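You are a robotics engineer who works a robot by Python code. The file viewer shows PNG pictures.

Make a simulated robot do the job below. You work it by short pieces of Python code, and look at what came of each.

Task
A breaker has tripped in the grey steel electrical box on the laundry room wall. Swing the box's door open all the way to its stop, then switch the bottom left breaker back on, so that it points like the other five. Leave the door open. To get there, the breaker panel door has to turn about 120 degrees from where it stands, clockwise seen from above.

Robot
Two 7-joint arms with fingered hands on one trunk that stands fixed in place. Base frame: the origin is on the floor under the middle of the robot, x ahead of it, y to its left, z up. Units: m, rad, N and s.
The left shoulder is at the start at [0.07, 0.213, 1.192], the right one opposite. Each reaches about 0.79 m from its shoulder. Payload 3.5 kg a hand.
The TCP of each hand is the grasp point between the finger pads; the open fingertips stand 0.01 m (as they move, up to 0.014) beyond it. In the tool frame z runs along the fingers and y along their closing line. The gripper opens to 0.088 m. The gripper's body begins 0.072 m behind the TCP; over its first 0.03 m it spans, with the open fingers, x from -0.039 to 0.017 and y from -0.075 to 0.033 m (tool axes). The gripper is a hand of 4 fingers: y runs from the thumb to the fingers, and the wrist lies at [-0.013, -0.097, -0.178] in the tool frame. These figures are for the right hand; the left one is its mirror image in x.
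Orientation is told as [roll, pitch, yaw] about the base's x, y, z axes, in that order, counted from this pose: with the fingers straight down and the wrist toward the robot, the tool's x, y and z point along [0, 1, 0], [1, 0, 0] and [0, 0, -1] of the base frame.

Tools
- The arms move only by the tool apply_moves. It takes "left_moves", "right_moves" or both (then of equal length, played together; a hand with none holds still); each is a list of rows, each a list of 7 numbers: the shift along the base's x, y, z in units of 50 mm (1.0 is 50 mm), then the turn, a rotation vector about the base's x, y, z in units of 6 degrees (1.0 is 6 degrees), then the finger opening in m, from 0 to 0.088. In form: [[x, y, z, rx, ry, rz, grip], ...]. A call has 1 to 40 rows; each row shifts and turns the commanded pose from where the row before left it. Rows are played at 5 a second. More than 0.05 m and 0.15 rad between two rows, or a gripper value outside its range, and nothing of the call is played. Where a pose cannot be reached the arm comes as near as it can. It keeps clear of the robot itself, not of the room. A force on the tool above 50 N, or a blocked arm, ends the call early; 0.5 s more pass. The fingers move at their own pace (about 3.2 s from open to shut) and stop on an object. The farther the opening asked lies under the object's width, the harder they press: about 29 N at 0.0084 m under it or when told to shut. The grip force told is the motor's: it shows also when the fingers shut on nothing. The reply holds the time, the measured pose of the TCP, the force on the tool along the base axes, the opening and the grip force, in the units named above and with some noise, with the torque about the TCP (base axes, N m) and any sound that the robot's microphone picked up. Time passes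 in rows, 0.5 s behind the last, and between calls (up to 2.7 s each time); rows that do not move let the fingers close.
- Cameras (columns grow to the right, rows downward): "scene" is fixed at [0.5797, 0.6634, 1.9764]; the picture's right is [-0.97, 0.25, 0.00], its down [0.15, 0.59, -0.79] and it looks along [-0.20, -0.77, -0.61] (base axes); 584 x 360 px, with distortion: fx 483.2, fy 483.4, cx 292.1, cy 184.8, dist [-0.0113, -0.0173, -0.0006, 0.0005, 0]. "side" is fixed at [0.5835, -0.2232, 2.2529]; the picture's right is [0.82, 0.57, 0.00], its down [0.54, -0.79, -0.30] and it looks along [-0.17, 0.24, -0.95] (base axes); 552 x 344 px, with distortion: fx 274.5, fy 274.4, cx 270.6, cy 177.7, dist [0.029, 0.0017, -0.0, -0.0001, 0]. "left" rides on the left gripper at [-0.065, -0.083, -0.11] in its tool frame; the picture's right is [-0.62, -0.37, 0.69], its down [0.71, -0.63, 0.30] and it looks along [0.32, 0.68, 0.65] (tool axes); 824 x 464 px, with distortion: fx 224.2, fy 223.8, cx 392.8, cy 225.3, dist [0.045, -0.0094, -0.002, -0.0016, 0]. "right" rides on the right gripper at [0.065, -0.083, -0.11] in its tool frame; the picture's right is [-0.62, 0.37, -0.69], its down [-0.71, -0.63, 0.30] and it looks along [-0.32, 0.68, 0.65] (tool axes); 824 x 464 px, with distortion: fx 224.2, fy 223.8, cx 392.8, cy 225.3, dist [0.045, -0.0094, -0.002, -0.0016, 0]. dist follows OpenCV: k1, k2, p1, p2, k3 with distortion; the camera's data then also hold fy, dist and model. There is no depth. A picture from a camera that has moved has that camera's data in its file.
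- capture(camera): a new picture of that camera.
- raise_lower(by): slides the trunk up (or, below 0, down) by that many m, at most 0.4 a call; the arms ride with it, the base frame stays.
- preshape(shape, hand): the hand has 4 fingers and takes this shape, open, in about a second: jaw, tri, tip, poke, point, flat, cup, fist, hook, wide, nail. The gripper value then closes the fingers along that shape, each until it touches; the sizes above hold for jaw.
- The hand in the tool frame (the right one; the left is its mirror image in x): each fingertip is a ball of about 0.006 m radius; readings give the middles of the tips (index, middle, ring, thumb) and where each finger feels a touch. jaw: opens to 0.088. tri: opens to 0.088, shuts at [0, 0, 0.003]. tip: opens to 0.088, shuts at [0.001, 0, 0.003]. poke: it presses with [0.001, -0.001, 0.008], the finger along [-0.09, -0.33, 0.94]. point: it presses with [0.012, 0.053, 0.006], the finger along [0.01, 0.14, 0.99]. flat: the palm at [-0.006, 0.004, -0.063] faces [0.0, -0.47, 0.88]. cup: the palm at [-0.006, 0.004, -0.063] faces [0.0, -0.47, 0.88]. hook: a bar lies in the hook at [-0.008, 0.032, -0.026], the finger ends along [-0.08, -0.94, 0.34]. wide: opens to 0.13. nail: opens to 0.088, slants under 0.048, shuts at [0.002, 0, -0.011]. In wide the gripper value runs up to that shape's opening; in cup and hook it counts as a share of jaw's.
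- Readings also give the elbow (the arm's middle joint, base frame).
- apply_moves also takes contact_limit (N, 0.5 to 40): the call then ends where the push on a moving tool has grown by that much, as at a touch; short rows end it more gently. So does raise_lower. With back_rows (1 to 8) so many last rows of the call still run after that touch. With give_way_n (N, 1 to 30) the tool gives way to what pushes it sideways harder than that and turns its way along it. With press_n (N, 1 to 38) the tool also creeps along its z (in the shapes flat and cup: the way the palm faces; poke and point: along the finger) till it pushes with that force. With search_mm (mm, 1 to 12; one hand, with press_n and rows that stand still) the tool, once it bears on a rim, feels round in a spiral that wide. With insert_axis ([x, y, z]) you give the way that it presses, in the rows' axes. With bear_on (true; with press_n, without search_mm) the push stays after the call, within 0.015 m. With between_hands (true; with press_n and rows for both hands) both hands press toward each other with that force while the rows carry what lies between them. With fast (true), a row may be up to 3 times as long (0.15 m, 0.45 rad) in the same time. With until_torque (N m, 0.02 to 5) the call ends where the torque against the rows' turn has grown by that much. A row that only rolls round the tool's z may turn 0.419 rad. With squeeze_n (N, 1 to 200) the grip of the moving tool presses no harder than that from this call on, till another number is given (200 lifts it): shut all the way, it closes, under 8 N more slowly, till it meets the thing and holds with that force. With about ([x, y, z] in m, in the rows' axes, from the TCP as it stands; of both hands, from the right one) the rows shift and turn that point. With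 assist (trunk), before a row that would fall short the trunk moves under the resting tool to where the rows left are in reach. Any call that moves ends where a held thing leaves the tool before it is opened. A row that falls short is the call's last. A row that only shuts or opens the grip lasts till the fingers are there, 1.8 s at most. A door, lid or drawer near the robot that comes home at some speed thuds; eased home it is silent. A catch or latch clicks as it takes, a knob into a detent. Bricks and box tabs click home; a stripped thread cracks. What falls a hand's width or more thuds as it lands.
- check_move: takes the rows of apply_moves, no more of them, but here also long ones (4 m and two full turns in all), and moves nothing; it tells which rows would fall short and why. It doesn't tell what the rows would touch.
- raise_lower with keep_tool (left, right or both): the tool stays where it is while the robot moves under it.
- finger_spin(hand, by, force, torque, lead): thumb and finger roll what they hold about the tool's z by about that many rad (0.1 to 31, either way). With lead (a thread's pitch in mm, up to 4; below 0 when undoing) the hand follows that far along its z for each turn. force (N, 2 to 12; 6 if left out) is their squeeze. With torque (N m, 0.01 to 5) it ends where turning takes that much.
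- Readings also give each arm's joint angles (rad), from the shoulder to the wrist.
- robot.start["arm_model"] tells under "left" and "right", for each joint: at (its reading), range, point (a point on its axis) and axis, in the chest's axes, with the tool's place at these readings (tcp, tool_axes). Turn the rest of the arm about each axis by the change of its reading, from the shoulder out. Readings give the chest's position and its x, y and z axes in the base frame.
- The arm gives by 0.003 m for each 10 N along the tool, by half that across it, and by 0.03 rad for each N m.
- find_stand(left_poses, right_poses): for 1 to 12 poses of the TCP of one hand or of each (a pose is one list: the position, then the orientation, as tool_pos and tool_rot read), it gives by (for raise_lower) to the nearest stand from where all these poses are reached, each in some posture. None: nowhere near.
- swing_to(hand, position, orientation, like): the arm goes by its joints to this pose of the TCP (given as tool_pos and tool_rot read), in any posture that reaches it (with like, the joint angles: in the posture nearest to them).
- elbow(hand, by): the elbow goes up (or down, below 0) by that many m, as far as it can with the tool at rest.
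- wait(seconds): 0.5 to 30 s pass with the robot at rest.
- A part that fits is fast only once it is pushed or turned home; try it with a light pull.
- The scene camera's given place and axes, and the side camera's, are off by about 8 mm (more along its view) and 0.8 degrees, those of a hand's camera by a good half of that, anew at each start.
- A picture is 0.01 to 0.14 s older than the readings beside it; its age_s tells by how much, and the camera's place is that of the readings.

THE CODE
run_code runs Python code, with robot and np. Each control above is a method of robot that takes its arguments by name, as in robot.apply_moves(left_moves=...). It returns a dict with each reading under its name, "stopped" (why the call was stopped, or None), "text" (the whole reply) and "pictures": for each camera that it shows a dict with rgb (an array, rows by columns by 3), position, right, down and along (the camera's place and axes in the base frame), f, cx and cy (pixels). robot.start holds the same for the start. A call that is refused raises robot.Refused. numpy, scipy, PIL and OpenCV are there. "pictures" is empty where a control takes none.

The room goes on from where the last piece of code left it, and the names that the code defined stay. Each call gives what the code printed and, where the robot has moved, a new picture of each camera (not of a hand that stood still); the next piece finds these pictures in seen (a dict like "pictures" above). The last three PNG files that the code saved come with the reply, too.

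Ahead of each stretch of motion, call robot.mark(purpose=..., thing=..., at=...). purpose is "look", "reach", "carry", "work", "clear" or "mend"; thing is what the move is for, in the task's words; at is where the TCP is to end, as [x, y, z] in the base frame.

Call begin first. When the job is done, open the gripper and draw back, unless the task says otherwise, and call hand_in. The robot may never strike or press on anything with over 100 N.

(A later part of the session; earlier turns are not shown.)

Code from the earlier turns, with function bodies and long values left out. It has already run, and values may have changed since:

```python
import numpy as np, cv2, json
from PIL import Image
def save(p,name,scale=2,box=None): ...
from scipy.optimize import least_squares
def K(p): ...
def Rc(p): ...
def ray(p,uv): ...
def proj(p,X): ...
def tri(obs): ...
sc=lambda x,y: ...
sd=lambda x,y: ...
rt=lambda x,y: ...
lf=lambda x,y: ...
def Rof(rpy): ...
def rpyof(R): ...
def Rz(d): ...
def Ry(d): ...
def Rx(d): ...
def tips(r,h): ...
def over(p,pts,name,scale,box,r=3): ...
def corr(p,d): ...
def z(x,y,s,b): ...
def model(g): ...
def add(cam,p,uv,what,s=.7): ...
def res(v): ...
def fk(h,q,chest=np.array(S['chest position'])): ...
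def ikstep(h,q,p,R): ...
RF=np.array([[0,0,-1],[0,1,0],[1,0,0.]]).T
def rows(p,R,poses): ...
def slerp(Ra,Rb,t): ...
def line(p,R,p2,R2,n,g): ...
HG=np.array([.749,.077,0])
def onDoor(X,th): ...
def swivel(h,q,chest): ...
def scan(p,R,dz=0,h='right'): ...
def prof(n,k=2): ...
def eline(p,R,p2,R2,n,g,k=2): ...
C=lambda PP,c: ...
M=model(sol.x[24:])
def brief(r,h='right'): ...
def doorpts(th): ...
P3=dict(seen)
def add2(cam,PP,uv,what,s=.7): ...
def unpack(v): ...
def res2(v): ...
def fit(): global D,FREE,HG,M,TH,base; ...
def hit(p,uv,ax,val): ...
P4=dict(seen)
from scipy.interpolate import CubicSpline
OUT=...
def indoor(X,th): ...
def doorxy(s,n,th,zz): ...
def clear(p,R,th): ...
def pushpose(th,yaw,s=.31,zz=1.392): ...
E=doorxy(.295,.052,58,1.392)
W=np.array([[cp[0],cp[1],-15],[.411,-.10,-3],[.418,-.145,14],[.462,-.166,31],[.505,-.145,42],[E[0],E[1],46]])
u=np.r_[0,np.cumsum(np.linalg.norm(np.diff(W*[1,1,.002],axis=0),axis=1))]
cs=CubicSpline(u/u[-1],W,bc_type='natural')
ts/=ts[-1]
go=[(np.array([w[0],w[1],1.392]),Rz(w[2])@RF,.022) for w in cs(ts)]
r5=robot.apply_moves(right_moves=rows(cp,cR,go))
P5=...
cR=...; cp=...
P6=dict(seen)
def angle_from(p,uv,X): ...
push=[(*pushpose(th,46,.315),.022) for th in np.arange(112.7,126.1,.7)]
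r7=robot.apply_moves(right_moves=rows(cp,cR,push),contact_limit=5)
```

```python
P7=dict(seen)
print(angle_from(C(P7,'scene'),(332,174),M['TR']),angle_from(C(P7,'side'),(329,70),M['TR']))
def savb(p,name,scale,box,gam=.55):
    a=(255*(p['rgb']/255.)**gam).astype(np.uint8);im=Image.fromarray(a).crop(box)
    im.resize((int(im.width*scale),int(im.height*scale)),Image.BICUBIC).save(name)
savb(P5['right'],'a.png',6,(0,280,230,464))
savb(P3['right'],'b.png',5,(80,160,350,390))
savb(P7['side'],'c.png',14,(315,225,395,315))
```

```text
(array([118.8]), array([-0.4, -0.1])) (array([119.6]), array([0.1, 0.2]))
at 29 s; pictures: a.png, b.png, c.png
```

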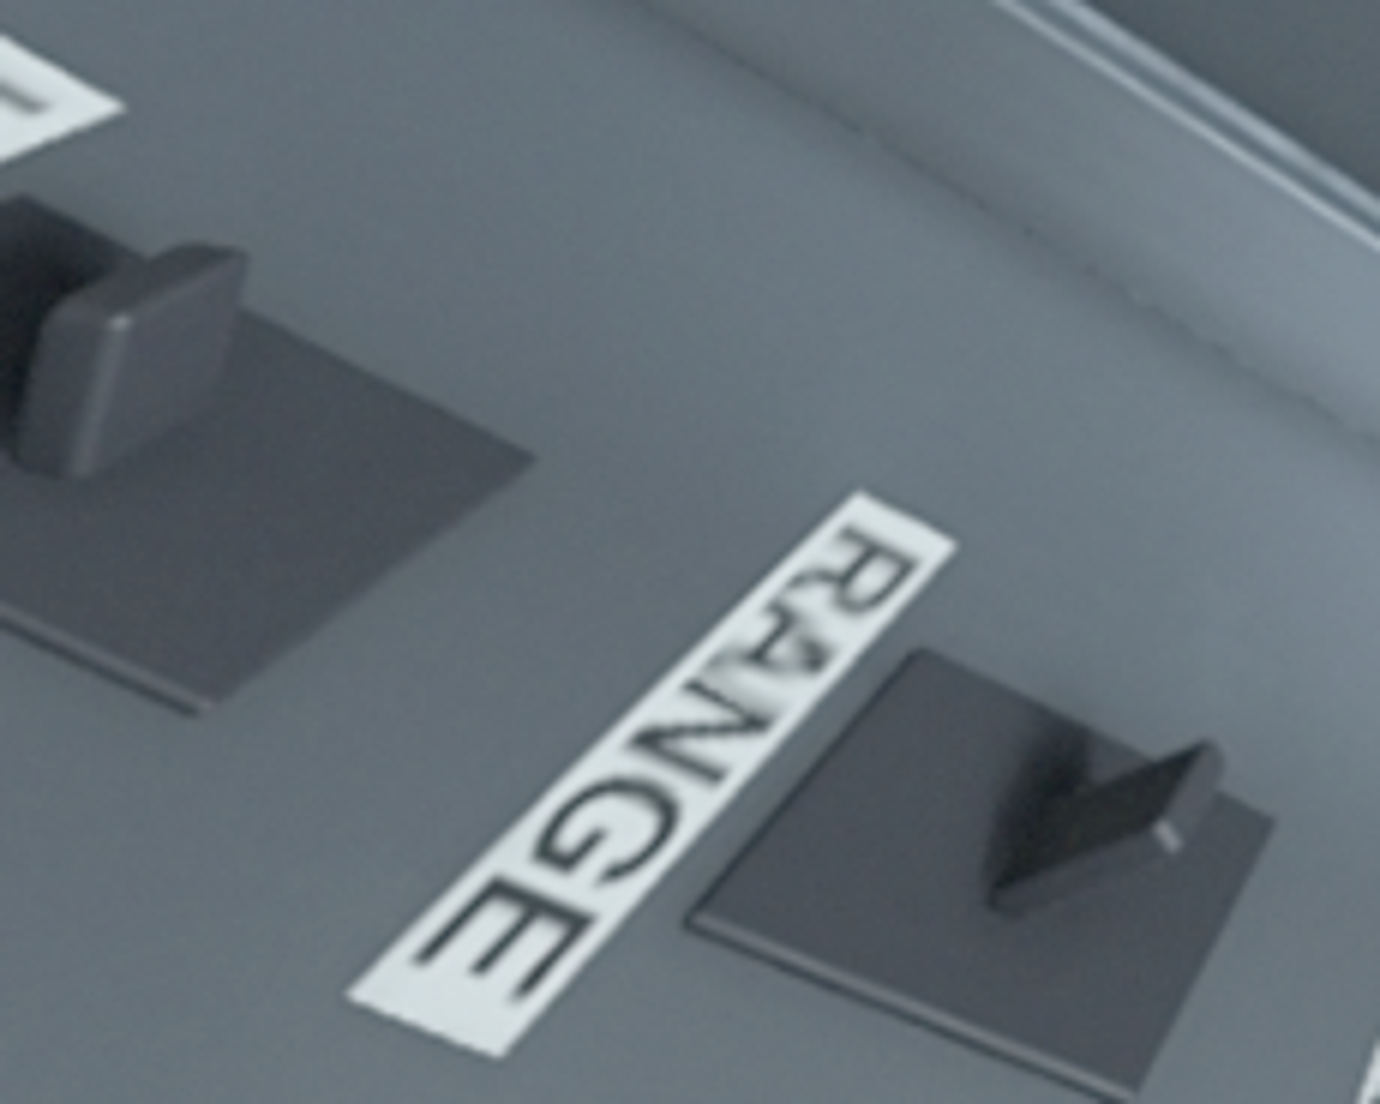

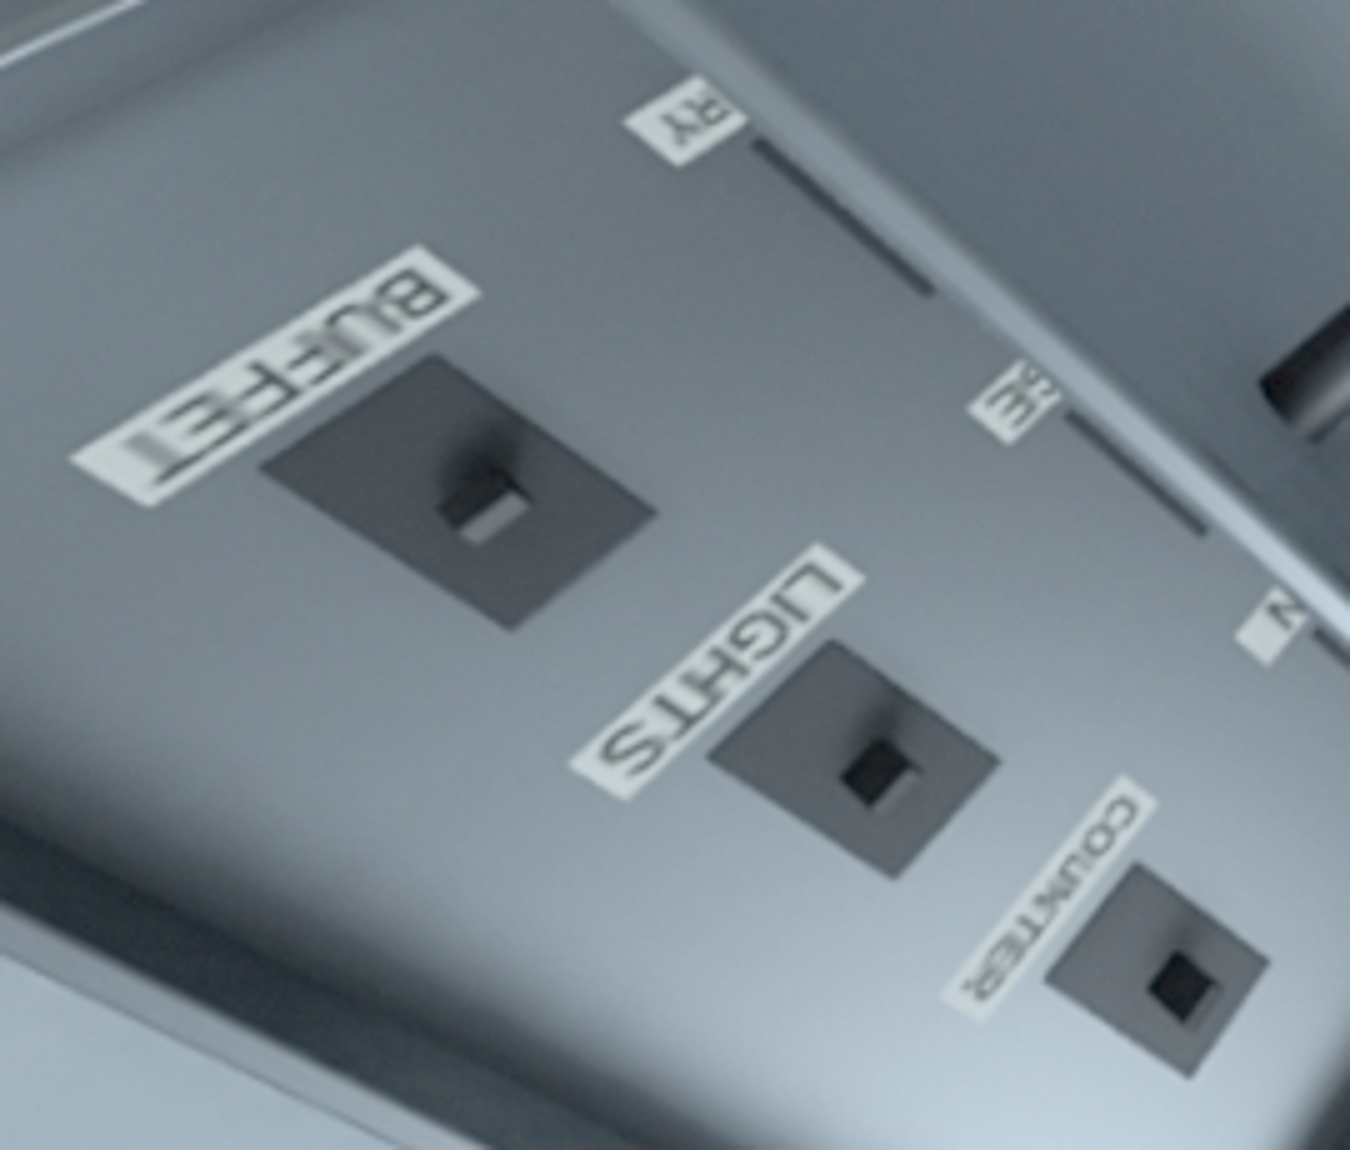

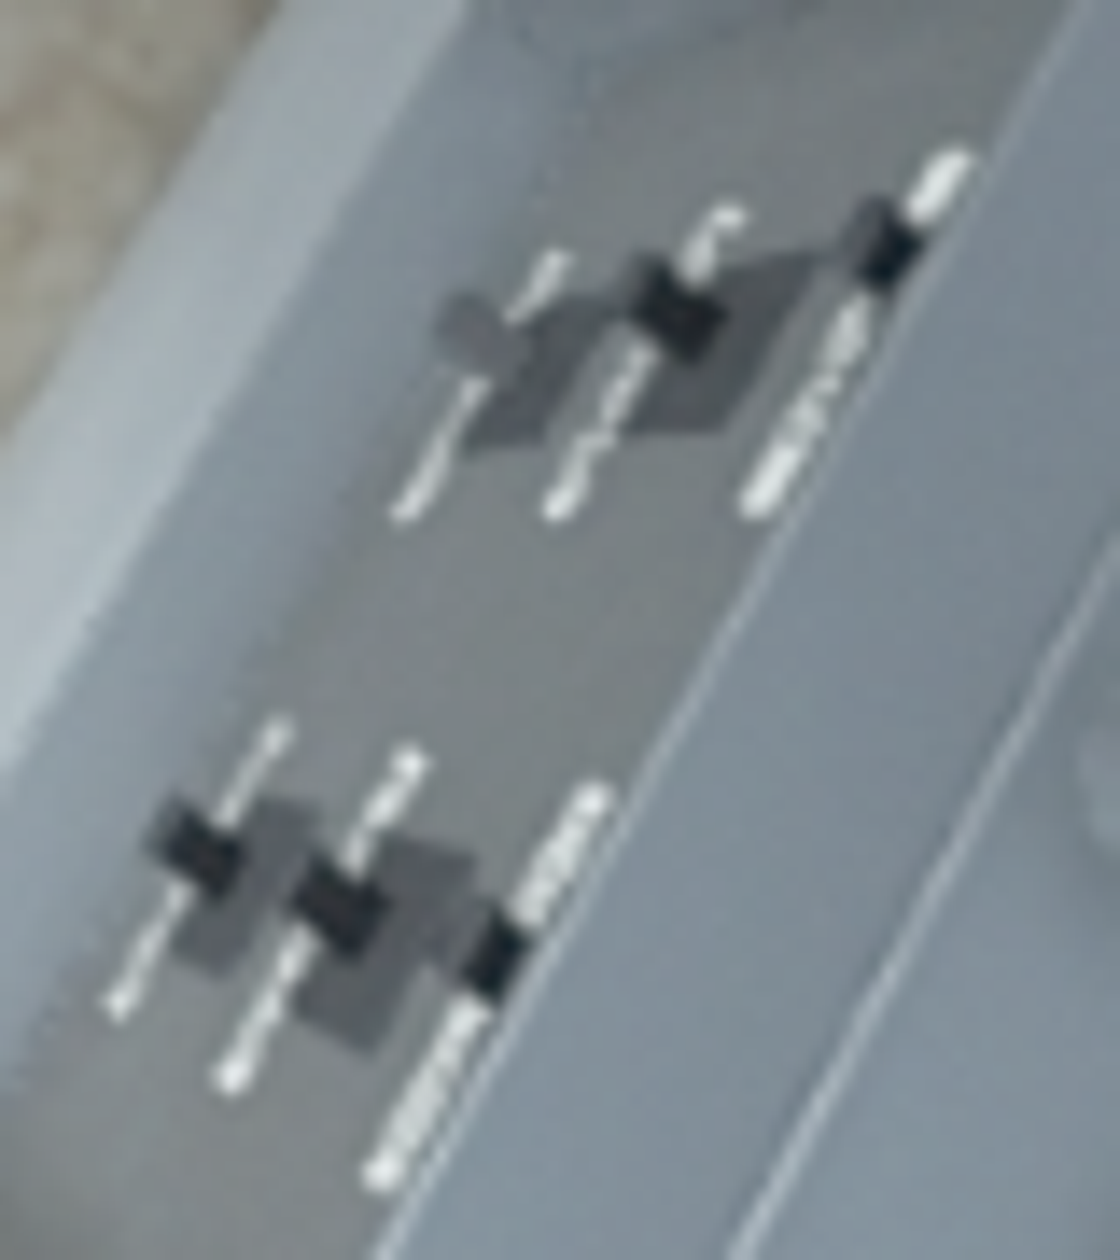

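```python
a5=lambda x,y:(C(P5,'right'),np.array(z(x,y,6,(0,280))))
a3=lambda x,y:(C(P3,'right'),np.array(z(x,y,5,(80,160))))
a7=lambda x,y:(C(P7,'side'),np.array(z(x,y,14,(315,225))))
for n,o in [('range BR',[a5(345,995),a3(966,408),a7(540,520)]),('range TR',[a5(500,1058),a3(1008,445),a7(568,520)]),('range TL',[a5(958,545),a7(748,205)]),('range BL',[a5(860,490),a7(722,207)]),
            ('plate TR',[a5(207,708),a3(928,298),a7(540,443)]),('mid BR',[a5(695,915),a3(1063,417)]),('mid TR',[a5(1138,1097),a3(1203,538),a7(722,428)]),('mid TL',[a5(1276,820),a7(828,250)]),
            ('tip R top',[a5(120,320),a7(432,340)]),('tip L top',[a5(245,255),a7(460,293)]),('midtip',[a5(1190,795),a7(645,283)]),('buffet tip',[a3(492,515),a7(167,823)])]:
    X,e=tri(o);print(n,X.round(4),e)
for xx in (.785,.79):
  print(xx)
  for n,o in [('pBL',a5(25,193)),('pTL',a5(538,458)),('pTR',a5(207,708)),('base R top',a5(80,478)),('base R bot',a5(15,455)),('base L top',a5(222,385))]:
    print(n,hit(*o,0,xx).round(4))
```

```text
range BR [ 0.7913 -0.0714  1.3492] [[-1.1, 0.5], [0.0, 0.2], [0.0, -0.2]]
range TR [ 0.7919 -0.0714  1.368 ] [[-1.0, 0.8], [0.2, -0.0], [-0.0, -0.1]]
range TL [0.792  0.0102 1.3685] [[0.1, -0.1], [0.0, 0.0]]
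range BL [0.792  0.0112 1.3499] [[0.4, -0.3], [0.0, 0.1]]
plate TR [ 0.7914 -0.0511  1.3132] [[-0.2, 0.6], [0.2, -0.3], [-0.1, 0.1]]
mid BR [ 0.7886 -0.0527  1.3743] [[-0.6, -0.3], [0.2, 0.2]]
mid TR [ 0.7906 -0.0517  1.444 ] [[-0.4, 0.2], [0.2, 0.0], [-0.0, 0.0]]
mid TL [ 0.7914 -0.0082  1.4439] [[-0.2, 0.2], [-0.0, -0.1]]
tip R top [ 0.7671 -0.0365  1.2703] [[-0.7, 0.4], [-0.0, -0.1]]
tip L top [ 0.7671 -0.0227  1.2704] [[-0.8, 0.5], [-0.0, -0.1]]
midtip [ 0.7695 -0.0297  1.4201] [[-0.3, 0.4], [-0.0, -0.1]]
buffet tip [ 0.7677 -0.1708  1.2878] [[0.4, -0.3], [-0.1, 0.1]]
0.785
pBL [ 0.785  -0.0124  1.2452]
pTL [ 0.785  -0.0129  1.3134]
pTR [ 0.785  -0.0554  1.3133]
base R top [ 0.785  -0.0393  1.2815]
base R bot [ 0.785  -0.0402  1.275 ]
base L top [ 0.785  -0.0224  1.2805]
0.79
pBL [ 0.79   -0.008   1.2437]
pTL [ 0.79   -0.0085  1.3131]
pTR [ 0.79   -0.0518  1.313 ]
base R top [ 0.79   -0.0354  1.2807]
base R bot [ 0.79   -0.0363  1.274 ]
base L top [ 0.79   -0.0183  1.2797]
at 29 s; pictures: none, as the robot has not moved
```

```python
ths=np.arange(118,123,.02);pp=np.array([pushpose(t,46,.315)[0] for t in ths]);i=np.linalg.norm(pp-r7['right_tool_pos'],axis=1).argmin();cp=pp[i];print(ths[i],cp)
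RB=Ry(-15)@Rz(12)@RF
ball=np.array([.001,-.001,.008])-.006*np.array([-.09,-.33,.94])
print('finger dir',RB@np.array([-.09,-.33,.94]))
preB=np.array([.742,-.030,1.249])-RB@ball
c1=cp+np.array([-.045,-.13,0]);c2=preB+np.array([-.13,0,.005])
path=[((1-t)**3*cp+3*(1-t)**2*t*c1+3*(1-t)*t*t*c2+t**3*preB,slerp(cR,RB,t),.022) for t in prof(19,3)]
print([round(clear(p,R,120)[0],3) for p,R,g in path])
c=robot.check_move(right_moves=rows(cp,cR,path+[(preB+[.036,0,0],RB,.022),(preB+[.036,0,.035],RB,.022)]));print(c['text'])
if 'every row' in c['text']:
    robot.mark(purpose='reach',thing="the bottom left breaker",at=preB.tolist())
    r8=robot.apply_moves(right_moves=rows(cp,cR,path));brief(r8);cp,cR=path[-1][:2]
    if r8['stopped'] is None:
        r9=robot.preshape(shape='poke',hand='right');brief(r9);print(cp,tips(r9,'right').round(4))
```

```text
120.0199999999996 [0.46317548 0.22086694 1.392     ]
finger dir [ 0.93110823 -0.12735172  0.34266456]
[np.float64(0.006), np.float64(0.018), np.float64(0.034), np.float64(0.053), np.float64(0.069), np.float64(0.083), np.float64(0.094), np.float64(0.103), np.float64(0.109), np.float64(0.112), np.float64(0.114), np.float64(0.113), np.float64(0.11), np.float64(0.105), np.float64(0.098), np.float64(0.09), np.float64(0.082), np.float64(0.076), np.float64(0.073)]
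every row is in reach
right fingertips at the last pose, as now bent (base frame): [[0.775, -0.013, 1.281], [0.771, -0.012, 1.294], [0.764, -0.013, 1.308], [0.78, -0.045, 1.288]]
stopped: None
time: 33.4
right_tool_pos: [0.7387, -0.0295, 1.2508]
right_tool_rot: [-1.824, 0.051, 1.778]
right_contact_force: [-0.2, 0.0, 0.8]
right_wrist_torque: [0.0, 0.0, -0.01]
right_finger_gap: 0.0206
right_grip_force: 0.0
right_shape: jaw
right_fingertips: [[0.0054, 0.0165, 0.0038], [-0.0087, 0.0173, 0.0028], [-0.0241, 0.0174, 0.0006], [-0.0003, -0.0171, 0.003]]
right_joint angles: [1.922, 0.396, 0.873, 1.152, -0.604, -0.03, -2.806]
right_elbow: [0.3376, -0.3044, 1.2696]
right joints allow a turn about the tool's z of: [3.142, -1.396]
stopped: None
time: 35.0
right_tool_pos: [0.7391, -0.0312, 1.2521]
right_tool_rot: [-1.823, 0.051, 1.777]
right_contact_force: [-1.4, 0.5, 0.6]
right_wrist_torque: [0.0, 0.01, 0.0]
right_finger_gap: 0.0002
right_grip_force: 0.0
right_shape: poke
right_fingertips: [[0.0009, 0.0052, 0.0038], [-0.0078, -0.0025, -0.0371], [-0.0216, -0.005, -0.0427], [0.0103, 0.002, -0.0325]]
right_joint angles: [1.922, 0.398, 0.874, 1.154, -0.602, -0.028, -2.808]
right_elbow: [0.3407, -0.3081, 1.2698]
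[ 0.73956846 -0.03144926  1.2499428 ] [[ 0.7419 -0.0253  1.2519]
 [ 0.7026 -0.0415  1.2505]
 [ 0.6943 -0.0451  1.2626]
 [ 0.7106 -0.0361  1.2339]]
at 35 s; pictures: scene, right, side
```

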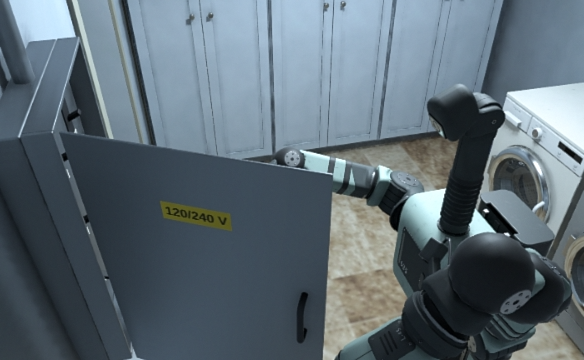

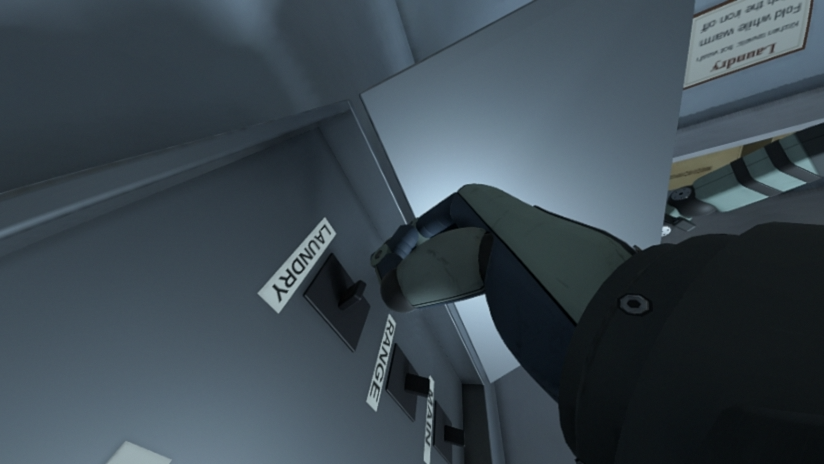

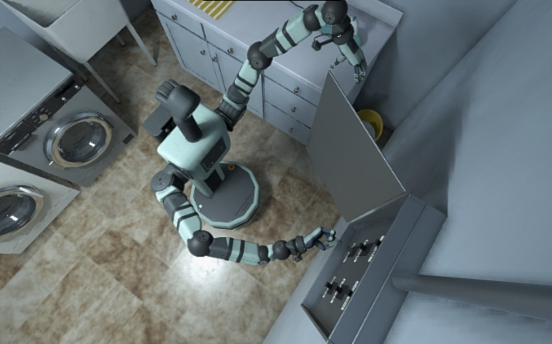

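```python
P9=dict(seen)
rc=robot.capture(camera='right');print(rc['text'])
q=dict(C(P9,'right'));q['rgb']=(255*(q['rgb']/255.)**.5).astype(np.uint8)
L=np.array([[.7671,-.0365,1.2703],[.7671,-.0227,1.2704],[.79,-.008,1.2437],[.79,-.0085,1.3131],[.79,-.0518,1.313],[.79,-.0518,1.2437]])
over(q,np.vstack([L,tips(r9,'right')[:1],cp+RB@ball]),'a.png',8,(290,215,440,360))
over(C(P9,'side'),np.vstack([L,tips(r9,'right')[:1],cp+RB@ball]),'b.png',14,(295,215,375,275))
```

```text
taken
at 35 s; pictures: a.png, b.png
```

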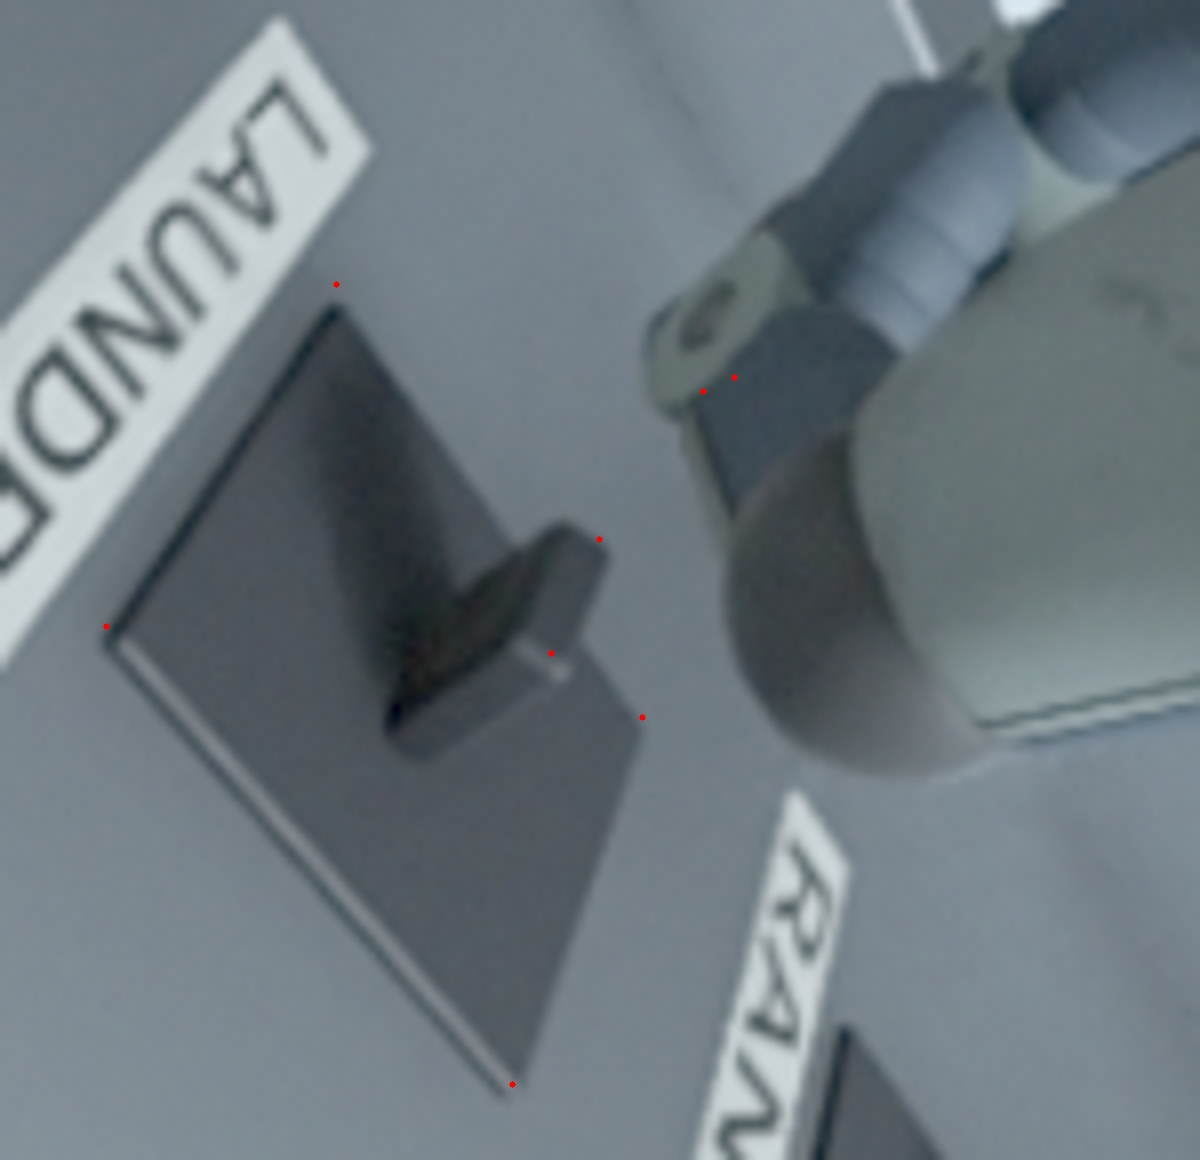

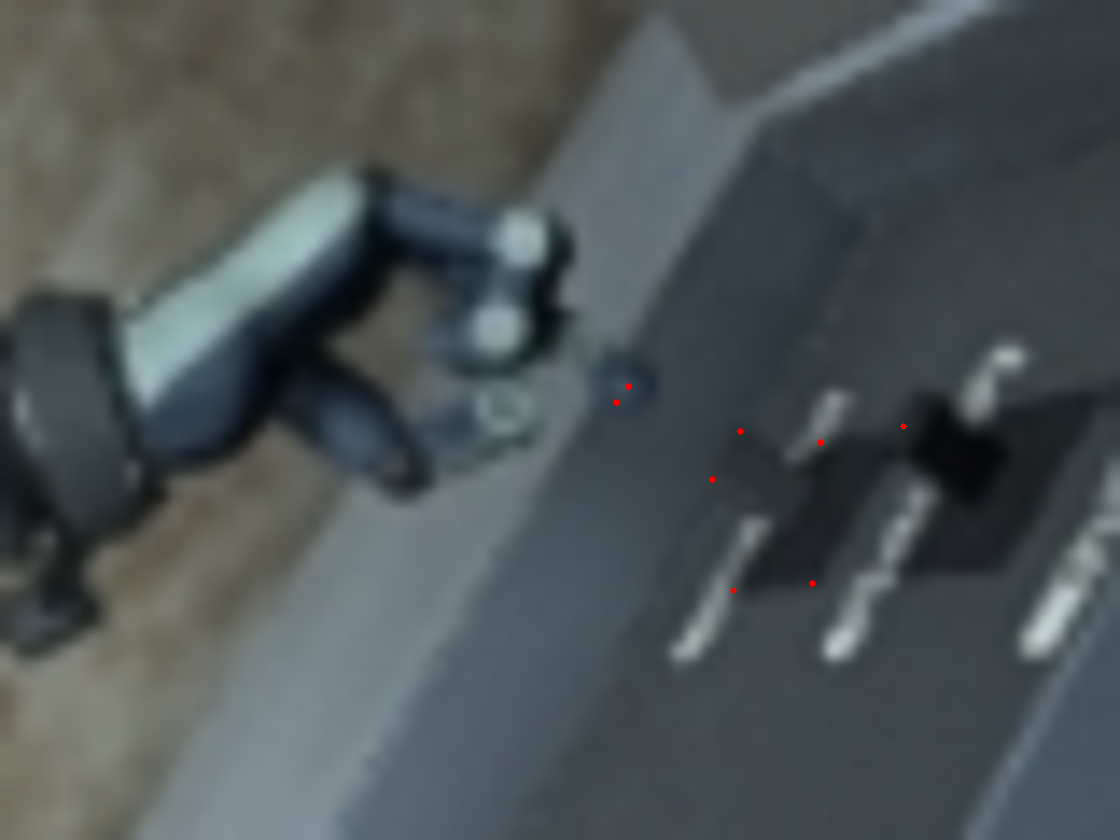

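```python
t0=tips(r9,'right')[0]
U=cp+(np.array([.776,-.0305,1.2515])-t0)
robot.mark(purpose='reach',thing="the bottom left breaker",at=U.tolist())
r10=robot.apply_moves(right_moves=rows(cp,cR,eline(cp,cR,U,cR,5,0.0,1)));brief(r10);cp=U
t1=tips(r10,'right')[0];print(t1)
if r10['stopped'] is None and np.linalg.norm(t1-[.776,-.0305,1.2515])<.004 and np.linalg.norm(r10['right_contact_force'])<3:
    V=cp+(np.array([.775,-.0305,1.279])-t1)
    robot.mark(purpose='work',thing="the bottom left breaker",at=V.tolist())
    r11=robot.apply_moves(right_moves=rows(cp,cR,line(cp,cR,V,cR,8,0.0)),contact_limit=15);brief(r11);print(tips(r11,'right')[0])
```

```text
stopped: None
time: 36.5
right_tool_pos: [0.7714, -0.0336, 1.2503]
right_tool_rot: [-1.828, 0.053, 1.777]
right_contact_force: [0.4, -0.5, 0.0]
right_wrist_torque: [-0.01, -0.02, -0.01]
right_finger_gap: 0.0002
right_grip_force: 0.0
right_shape: poke
right_fingertips: [[0.0016, 0.0008, 0.0025], [-0.008, -0.0035, -0.0392], [-0.0211, -0.0059, -0.0463], [0.0068, -0.0025, -0.0335]]
right_joint angles: [1.833, 0.283, 0.857, 0.84, -0.649, -0.147, -2.688]
right_elbow: [0.3571, -0.272, 1.2491]
right joints allow a turn about the tool's z of: [1.571, -1.571]
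[ 0.77401124 -0.03228695  1.24934747]
stopped: None
time: 38.5
right_tool_pos: [0.7723, -0.0331, 1.2753]
right_tool_rot: [-1.82, 0.056, 1.779]
right_contact_force: [-4.1, -0.7, -8.0]
right_wrist_torque: [-0.01, 0.02, -0.02]
right_finger_gap: 0.0002
right_grip_force: 0.0
right_shape: poke
right_fingertips: [[0.0028, -0.0012, 0.0023], [-0.008, -0.0035, -0.0392], [-0.0211, -0.0059, -0.0463], [0.0053, -0.0034, -0.0335]]
right_touch: [[-0.0021, 0.0021, 0.0088], -, -, -]
right_joint angles: [1.881, 0.272, 0.857, 0.824, -0.613, -0.169, -2.642]
right_elbow: [0.3518, -0.2699, 1.263]
right joints allow a turn about the tool's z of: [1.571, -1.571]
heard: click
[ 0.77542896 -0.0337863   1.27322428]
at 38 s; pictures: scene, right, side
```

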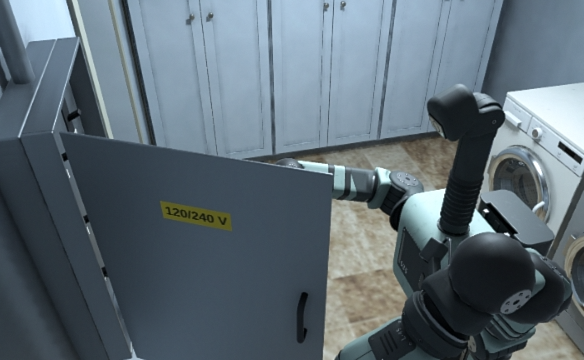

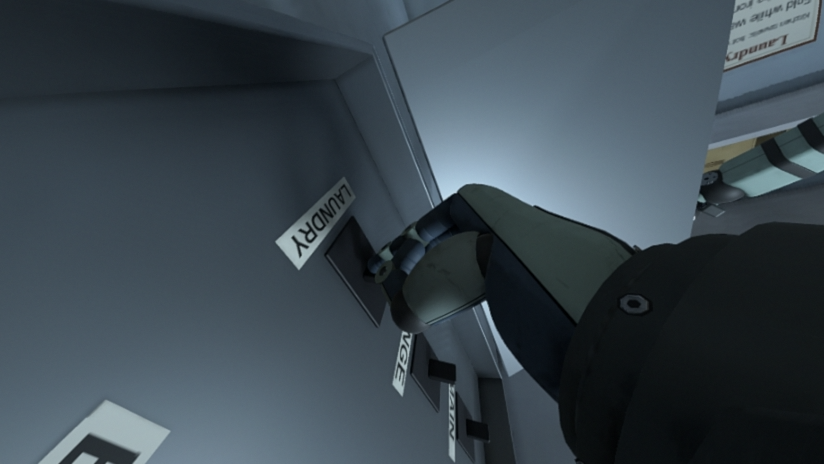

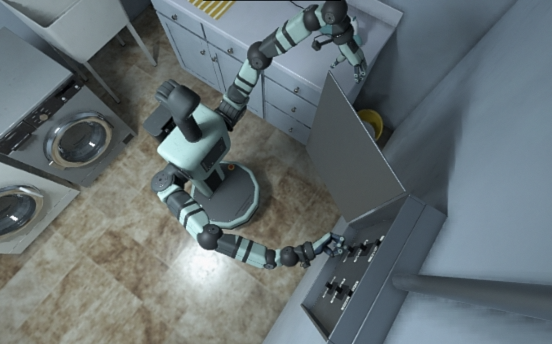

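```python
cp=V.copy()
end=np.array([.62,-.09,1.27]);c1=cp+[-.03,0,-.02];c2=end+[.06,.035,0]
path=[((1-t)**3*cp+3*(1-t)**2*t*c1+3*(1-t)*t*t*c2+t**3*end,cR,0.088) for t in prof(10,2)]
c=robot.check_move(right_moves=rows(cp,cR,path));print(c['text'])
robot.mark(purpose='clear',thing="the bottom left breaker",at=end.tolist())
r12=robot.apply_moves(right_moves=rows(cp,cR,path));brief(r12);cp=end
Pe={c:robot.capture(camera=c)['pictures'][c] for c in ('right','side','scene')}
savb(Pe['right'],'a.png',4,(130,200,470,464))
savb(Pe['side'],'b.png',12,(315,225,395,315))
```

```text
every row is in reach
right fingertips at the last pose, as now bent (base frame): [[0.621, -0.089, 1.27], [0.58, -0.099, 1.269], [0.57, -0.104, 1.28], [0.588, -0.098, 1.257]]
stopped: None
time: 41.0
right_tool_pos: [0.6187, -0.0888, 1.2708]
right_tool_rot: [-1.827, 0.053, 1.776]
right_contact_force: [0.1, -0.1, -0.1]
right_wrist_torque: [-0.02, -0.02, 0.0]
right_finger_gap: 0.0002
right_grip_force: 0.0
right_shape: poke
right_fingertips: [[0.0027, -0.0006, 0.0034], [-0.008, -0.0035, -0.0392], [-0.0211, -0.0059, -0.0463], [0.0052, -0.0023, -0.0338]]
right_joint angles: [2.365, 0.653, 0.48, 1.829, -0.771, 0.176, -2.908]
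right_elbow: [0.2585, -0.3807, 1.3459]
right joints allow a turn about the tool's z of: [3.316, -1.571]
at 41 s; pictures: scene, right, side, a.png, b.png
```

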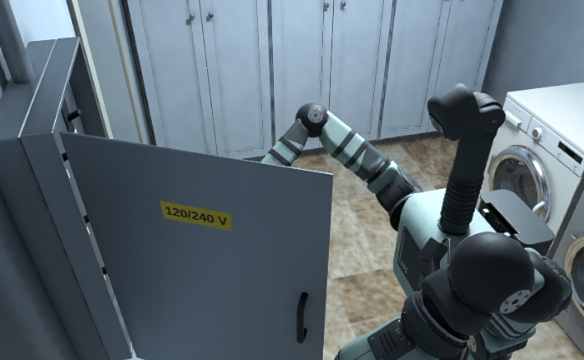

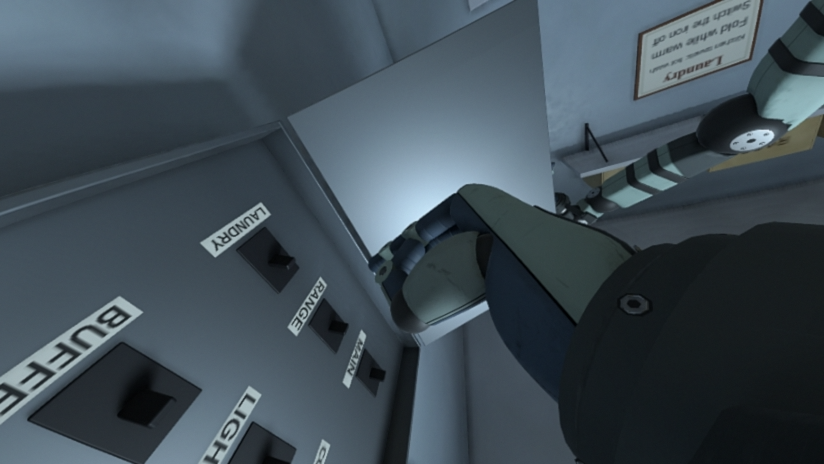

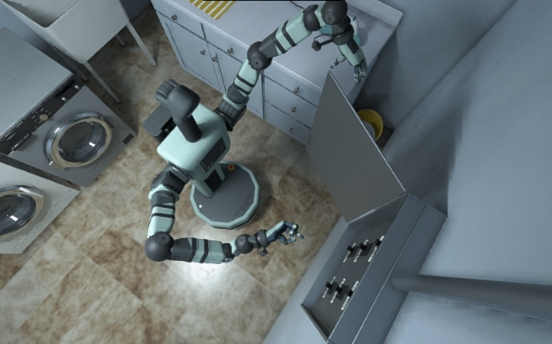

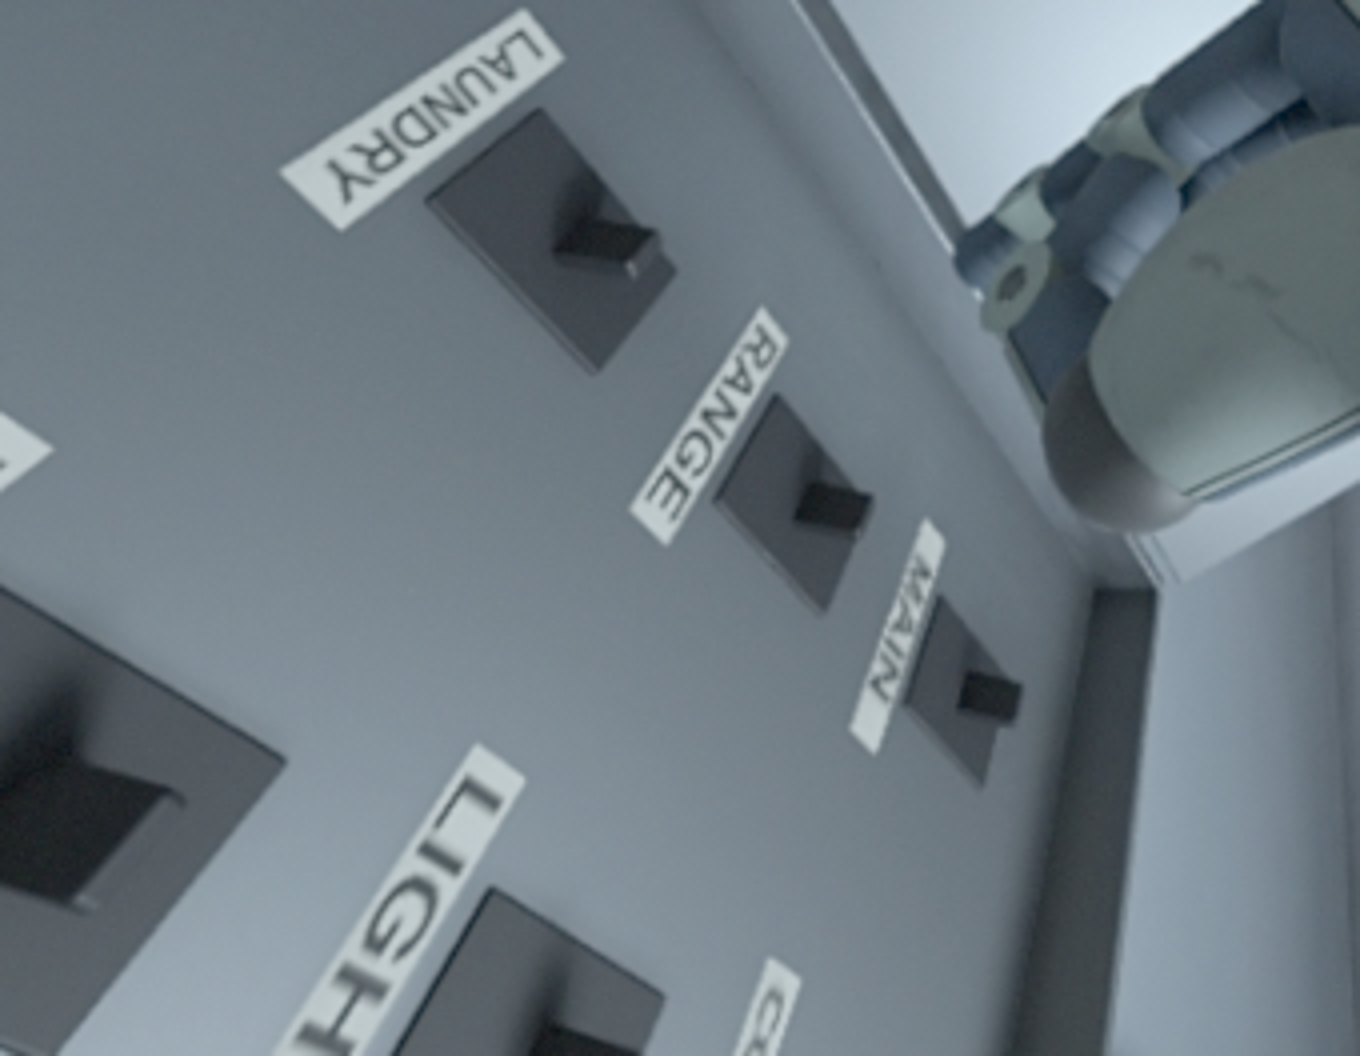

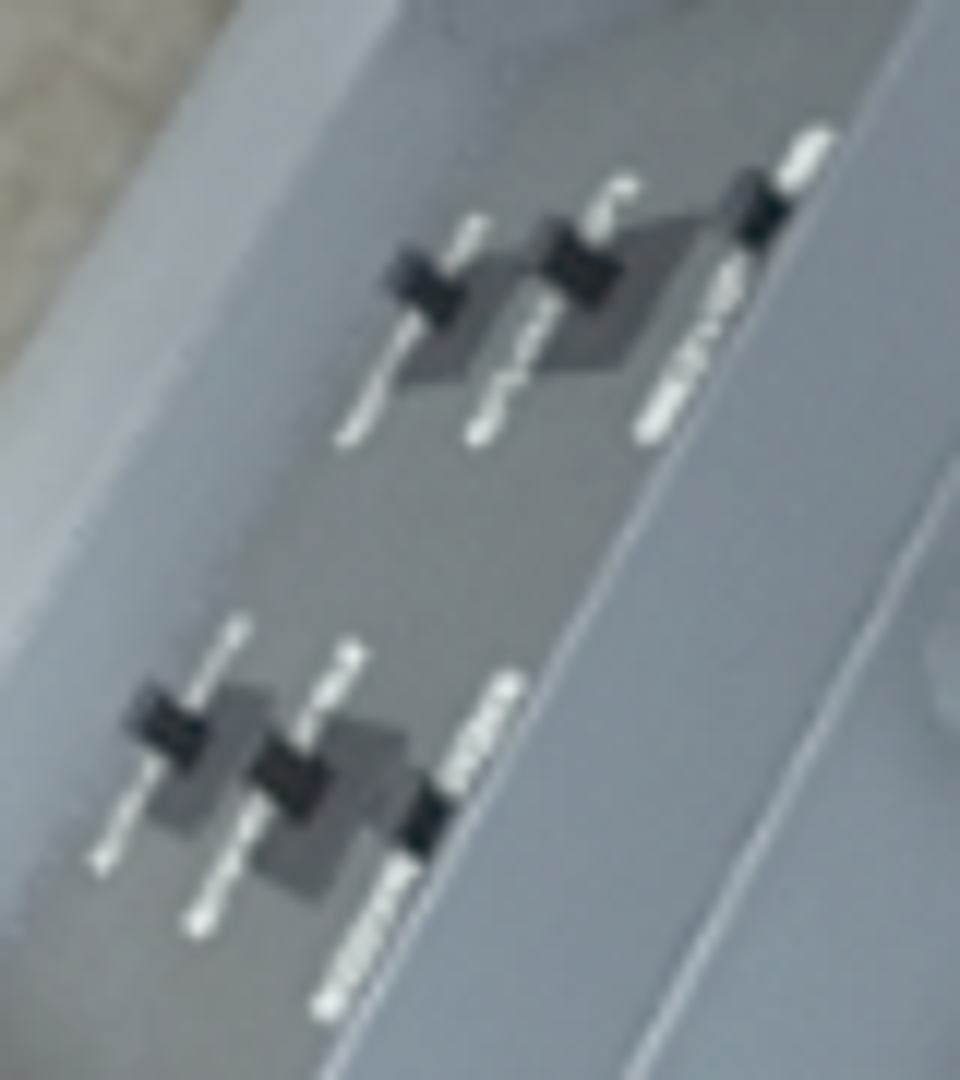

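```python
robot.mark(purpose='clear',thing="the bottom left breaker",at=end.tolist())
r13=robot.preshape(shape='jaw',hand='right');brief(r13)
pf=robot.capture(camera='scene')['pictures']['scene']
def edge(p):
    g=p['rgb'].astype(float).mean(2);out=[]
    for c in (160,175,190):
        d=-np.diff(g[135:165,c-1:c+2].mean(1));i=d.argmax();w=d[i-1:i+2].clip(0);out.append(round(135+(w*np.arange(i-1,i+2)).sum()/w.sum(),2))
    return out
print('door top edge rows: 112deg',edge(P6['scene']),'pressed on stop',edge(P7['scene']),'now',edge(pf))
ae=lambda x,y:(C(Pe,'right'),np.array(z(x,y,4,(130,200))))
for n,a,b_ in [('laundry',(556,248),(627,263)),('range',(795,515),(857,533))]:
    A=hit(*ae(*a),1,-.038);B=hit(*ae(*b_),1,-.038);print(n,np.degrees(np.arctan2(B[2]-A[2],A[0]-B[0])).round(1))
```

```text
stopped: None
time: 41.9
right_tool_pos: [0.6182, -0.0875, 1.2706]
right_tool_rot: [-1.827, 0.053, 1.777]
right_contact_force: [0.4, -0.1, -0.2]
right_wrist_torque: [0.01, 0.01, -0.01]
right_finger_gap: 0.0812
right_grip_force: 0.0
right_shape: jaw
right_fingertips: [[0.0039, 0.0467, 0.0029], [-0.0087, 0.0434, 0.0025], [-0.0226, 0.0427, 0.0017], [0.001, -0.0479, 0.0018]]
right_joint angles: [2.367, 0.653, 0.48, 1.829, -0.77, 0.176, -2.906]
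right_elbow: [0.2603, -0.3829, 1.3486]
door top edge rows: 112deg [np.float64(137.3), np.float64(138.36), np.float64(139.73)] pressed on stop [np.float64(146.07), np.float64(148.36), np.float64(150.86)] now [np.float64(146.04), np.float64(148.37), np.float64(150.87)]
laundry 28.5
range 32.8
at 42 s; pictures: scene, right, side
```

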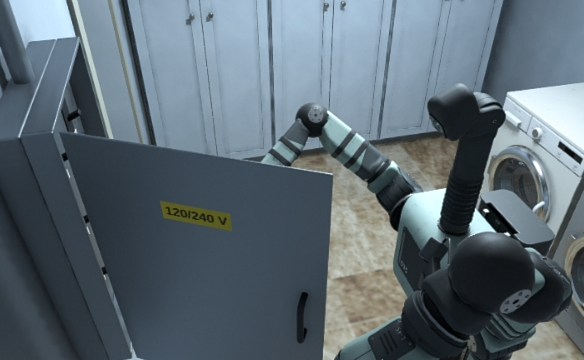

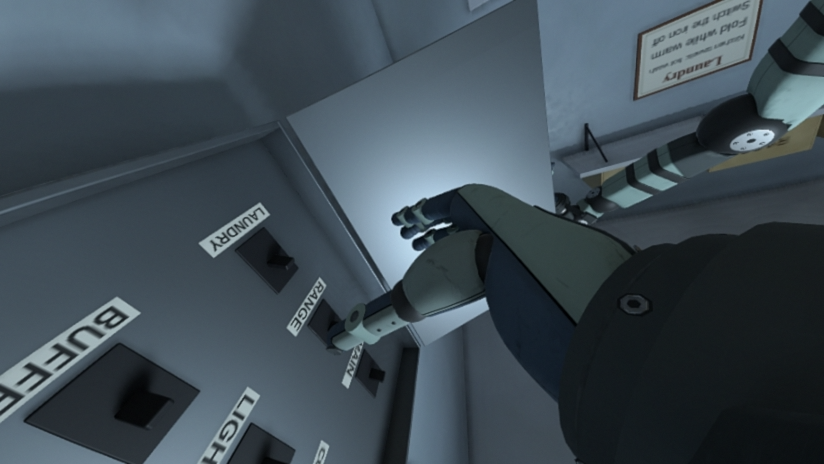

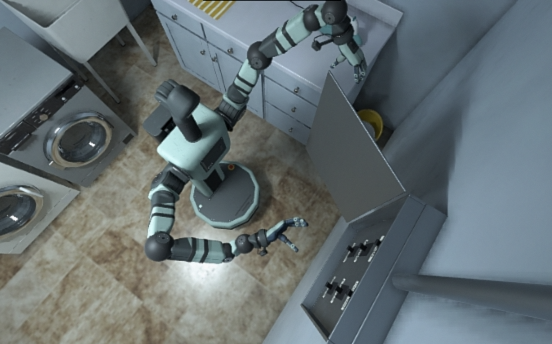

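Request:
hand_in()

```text
Handed in.
```

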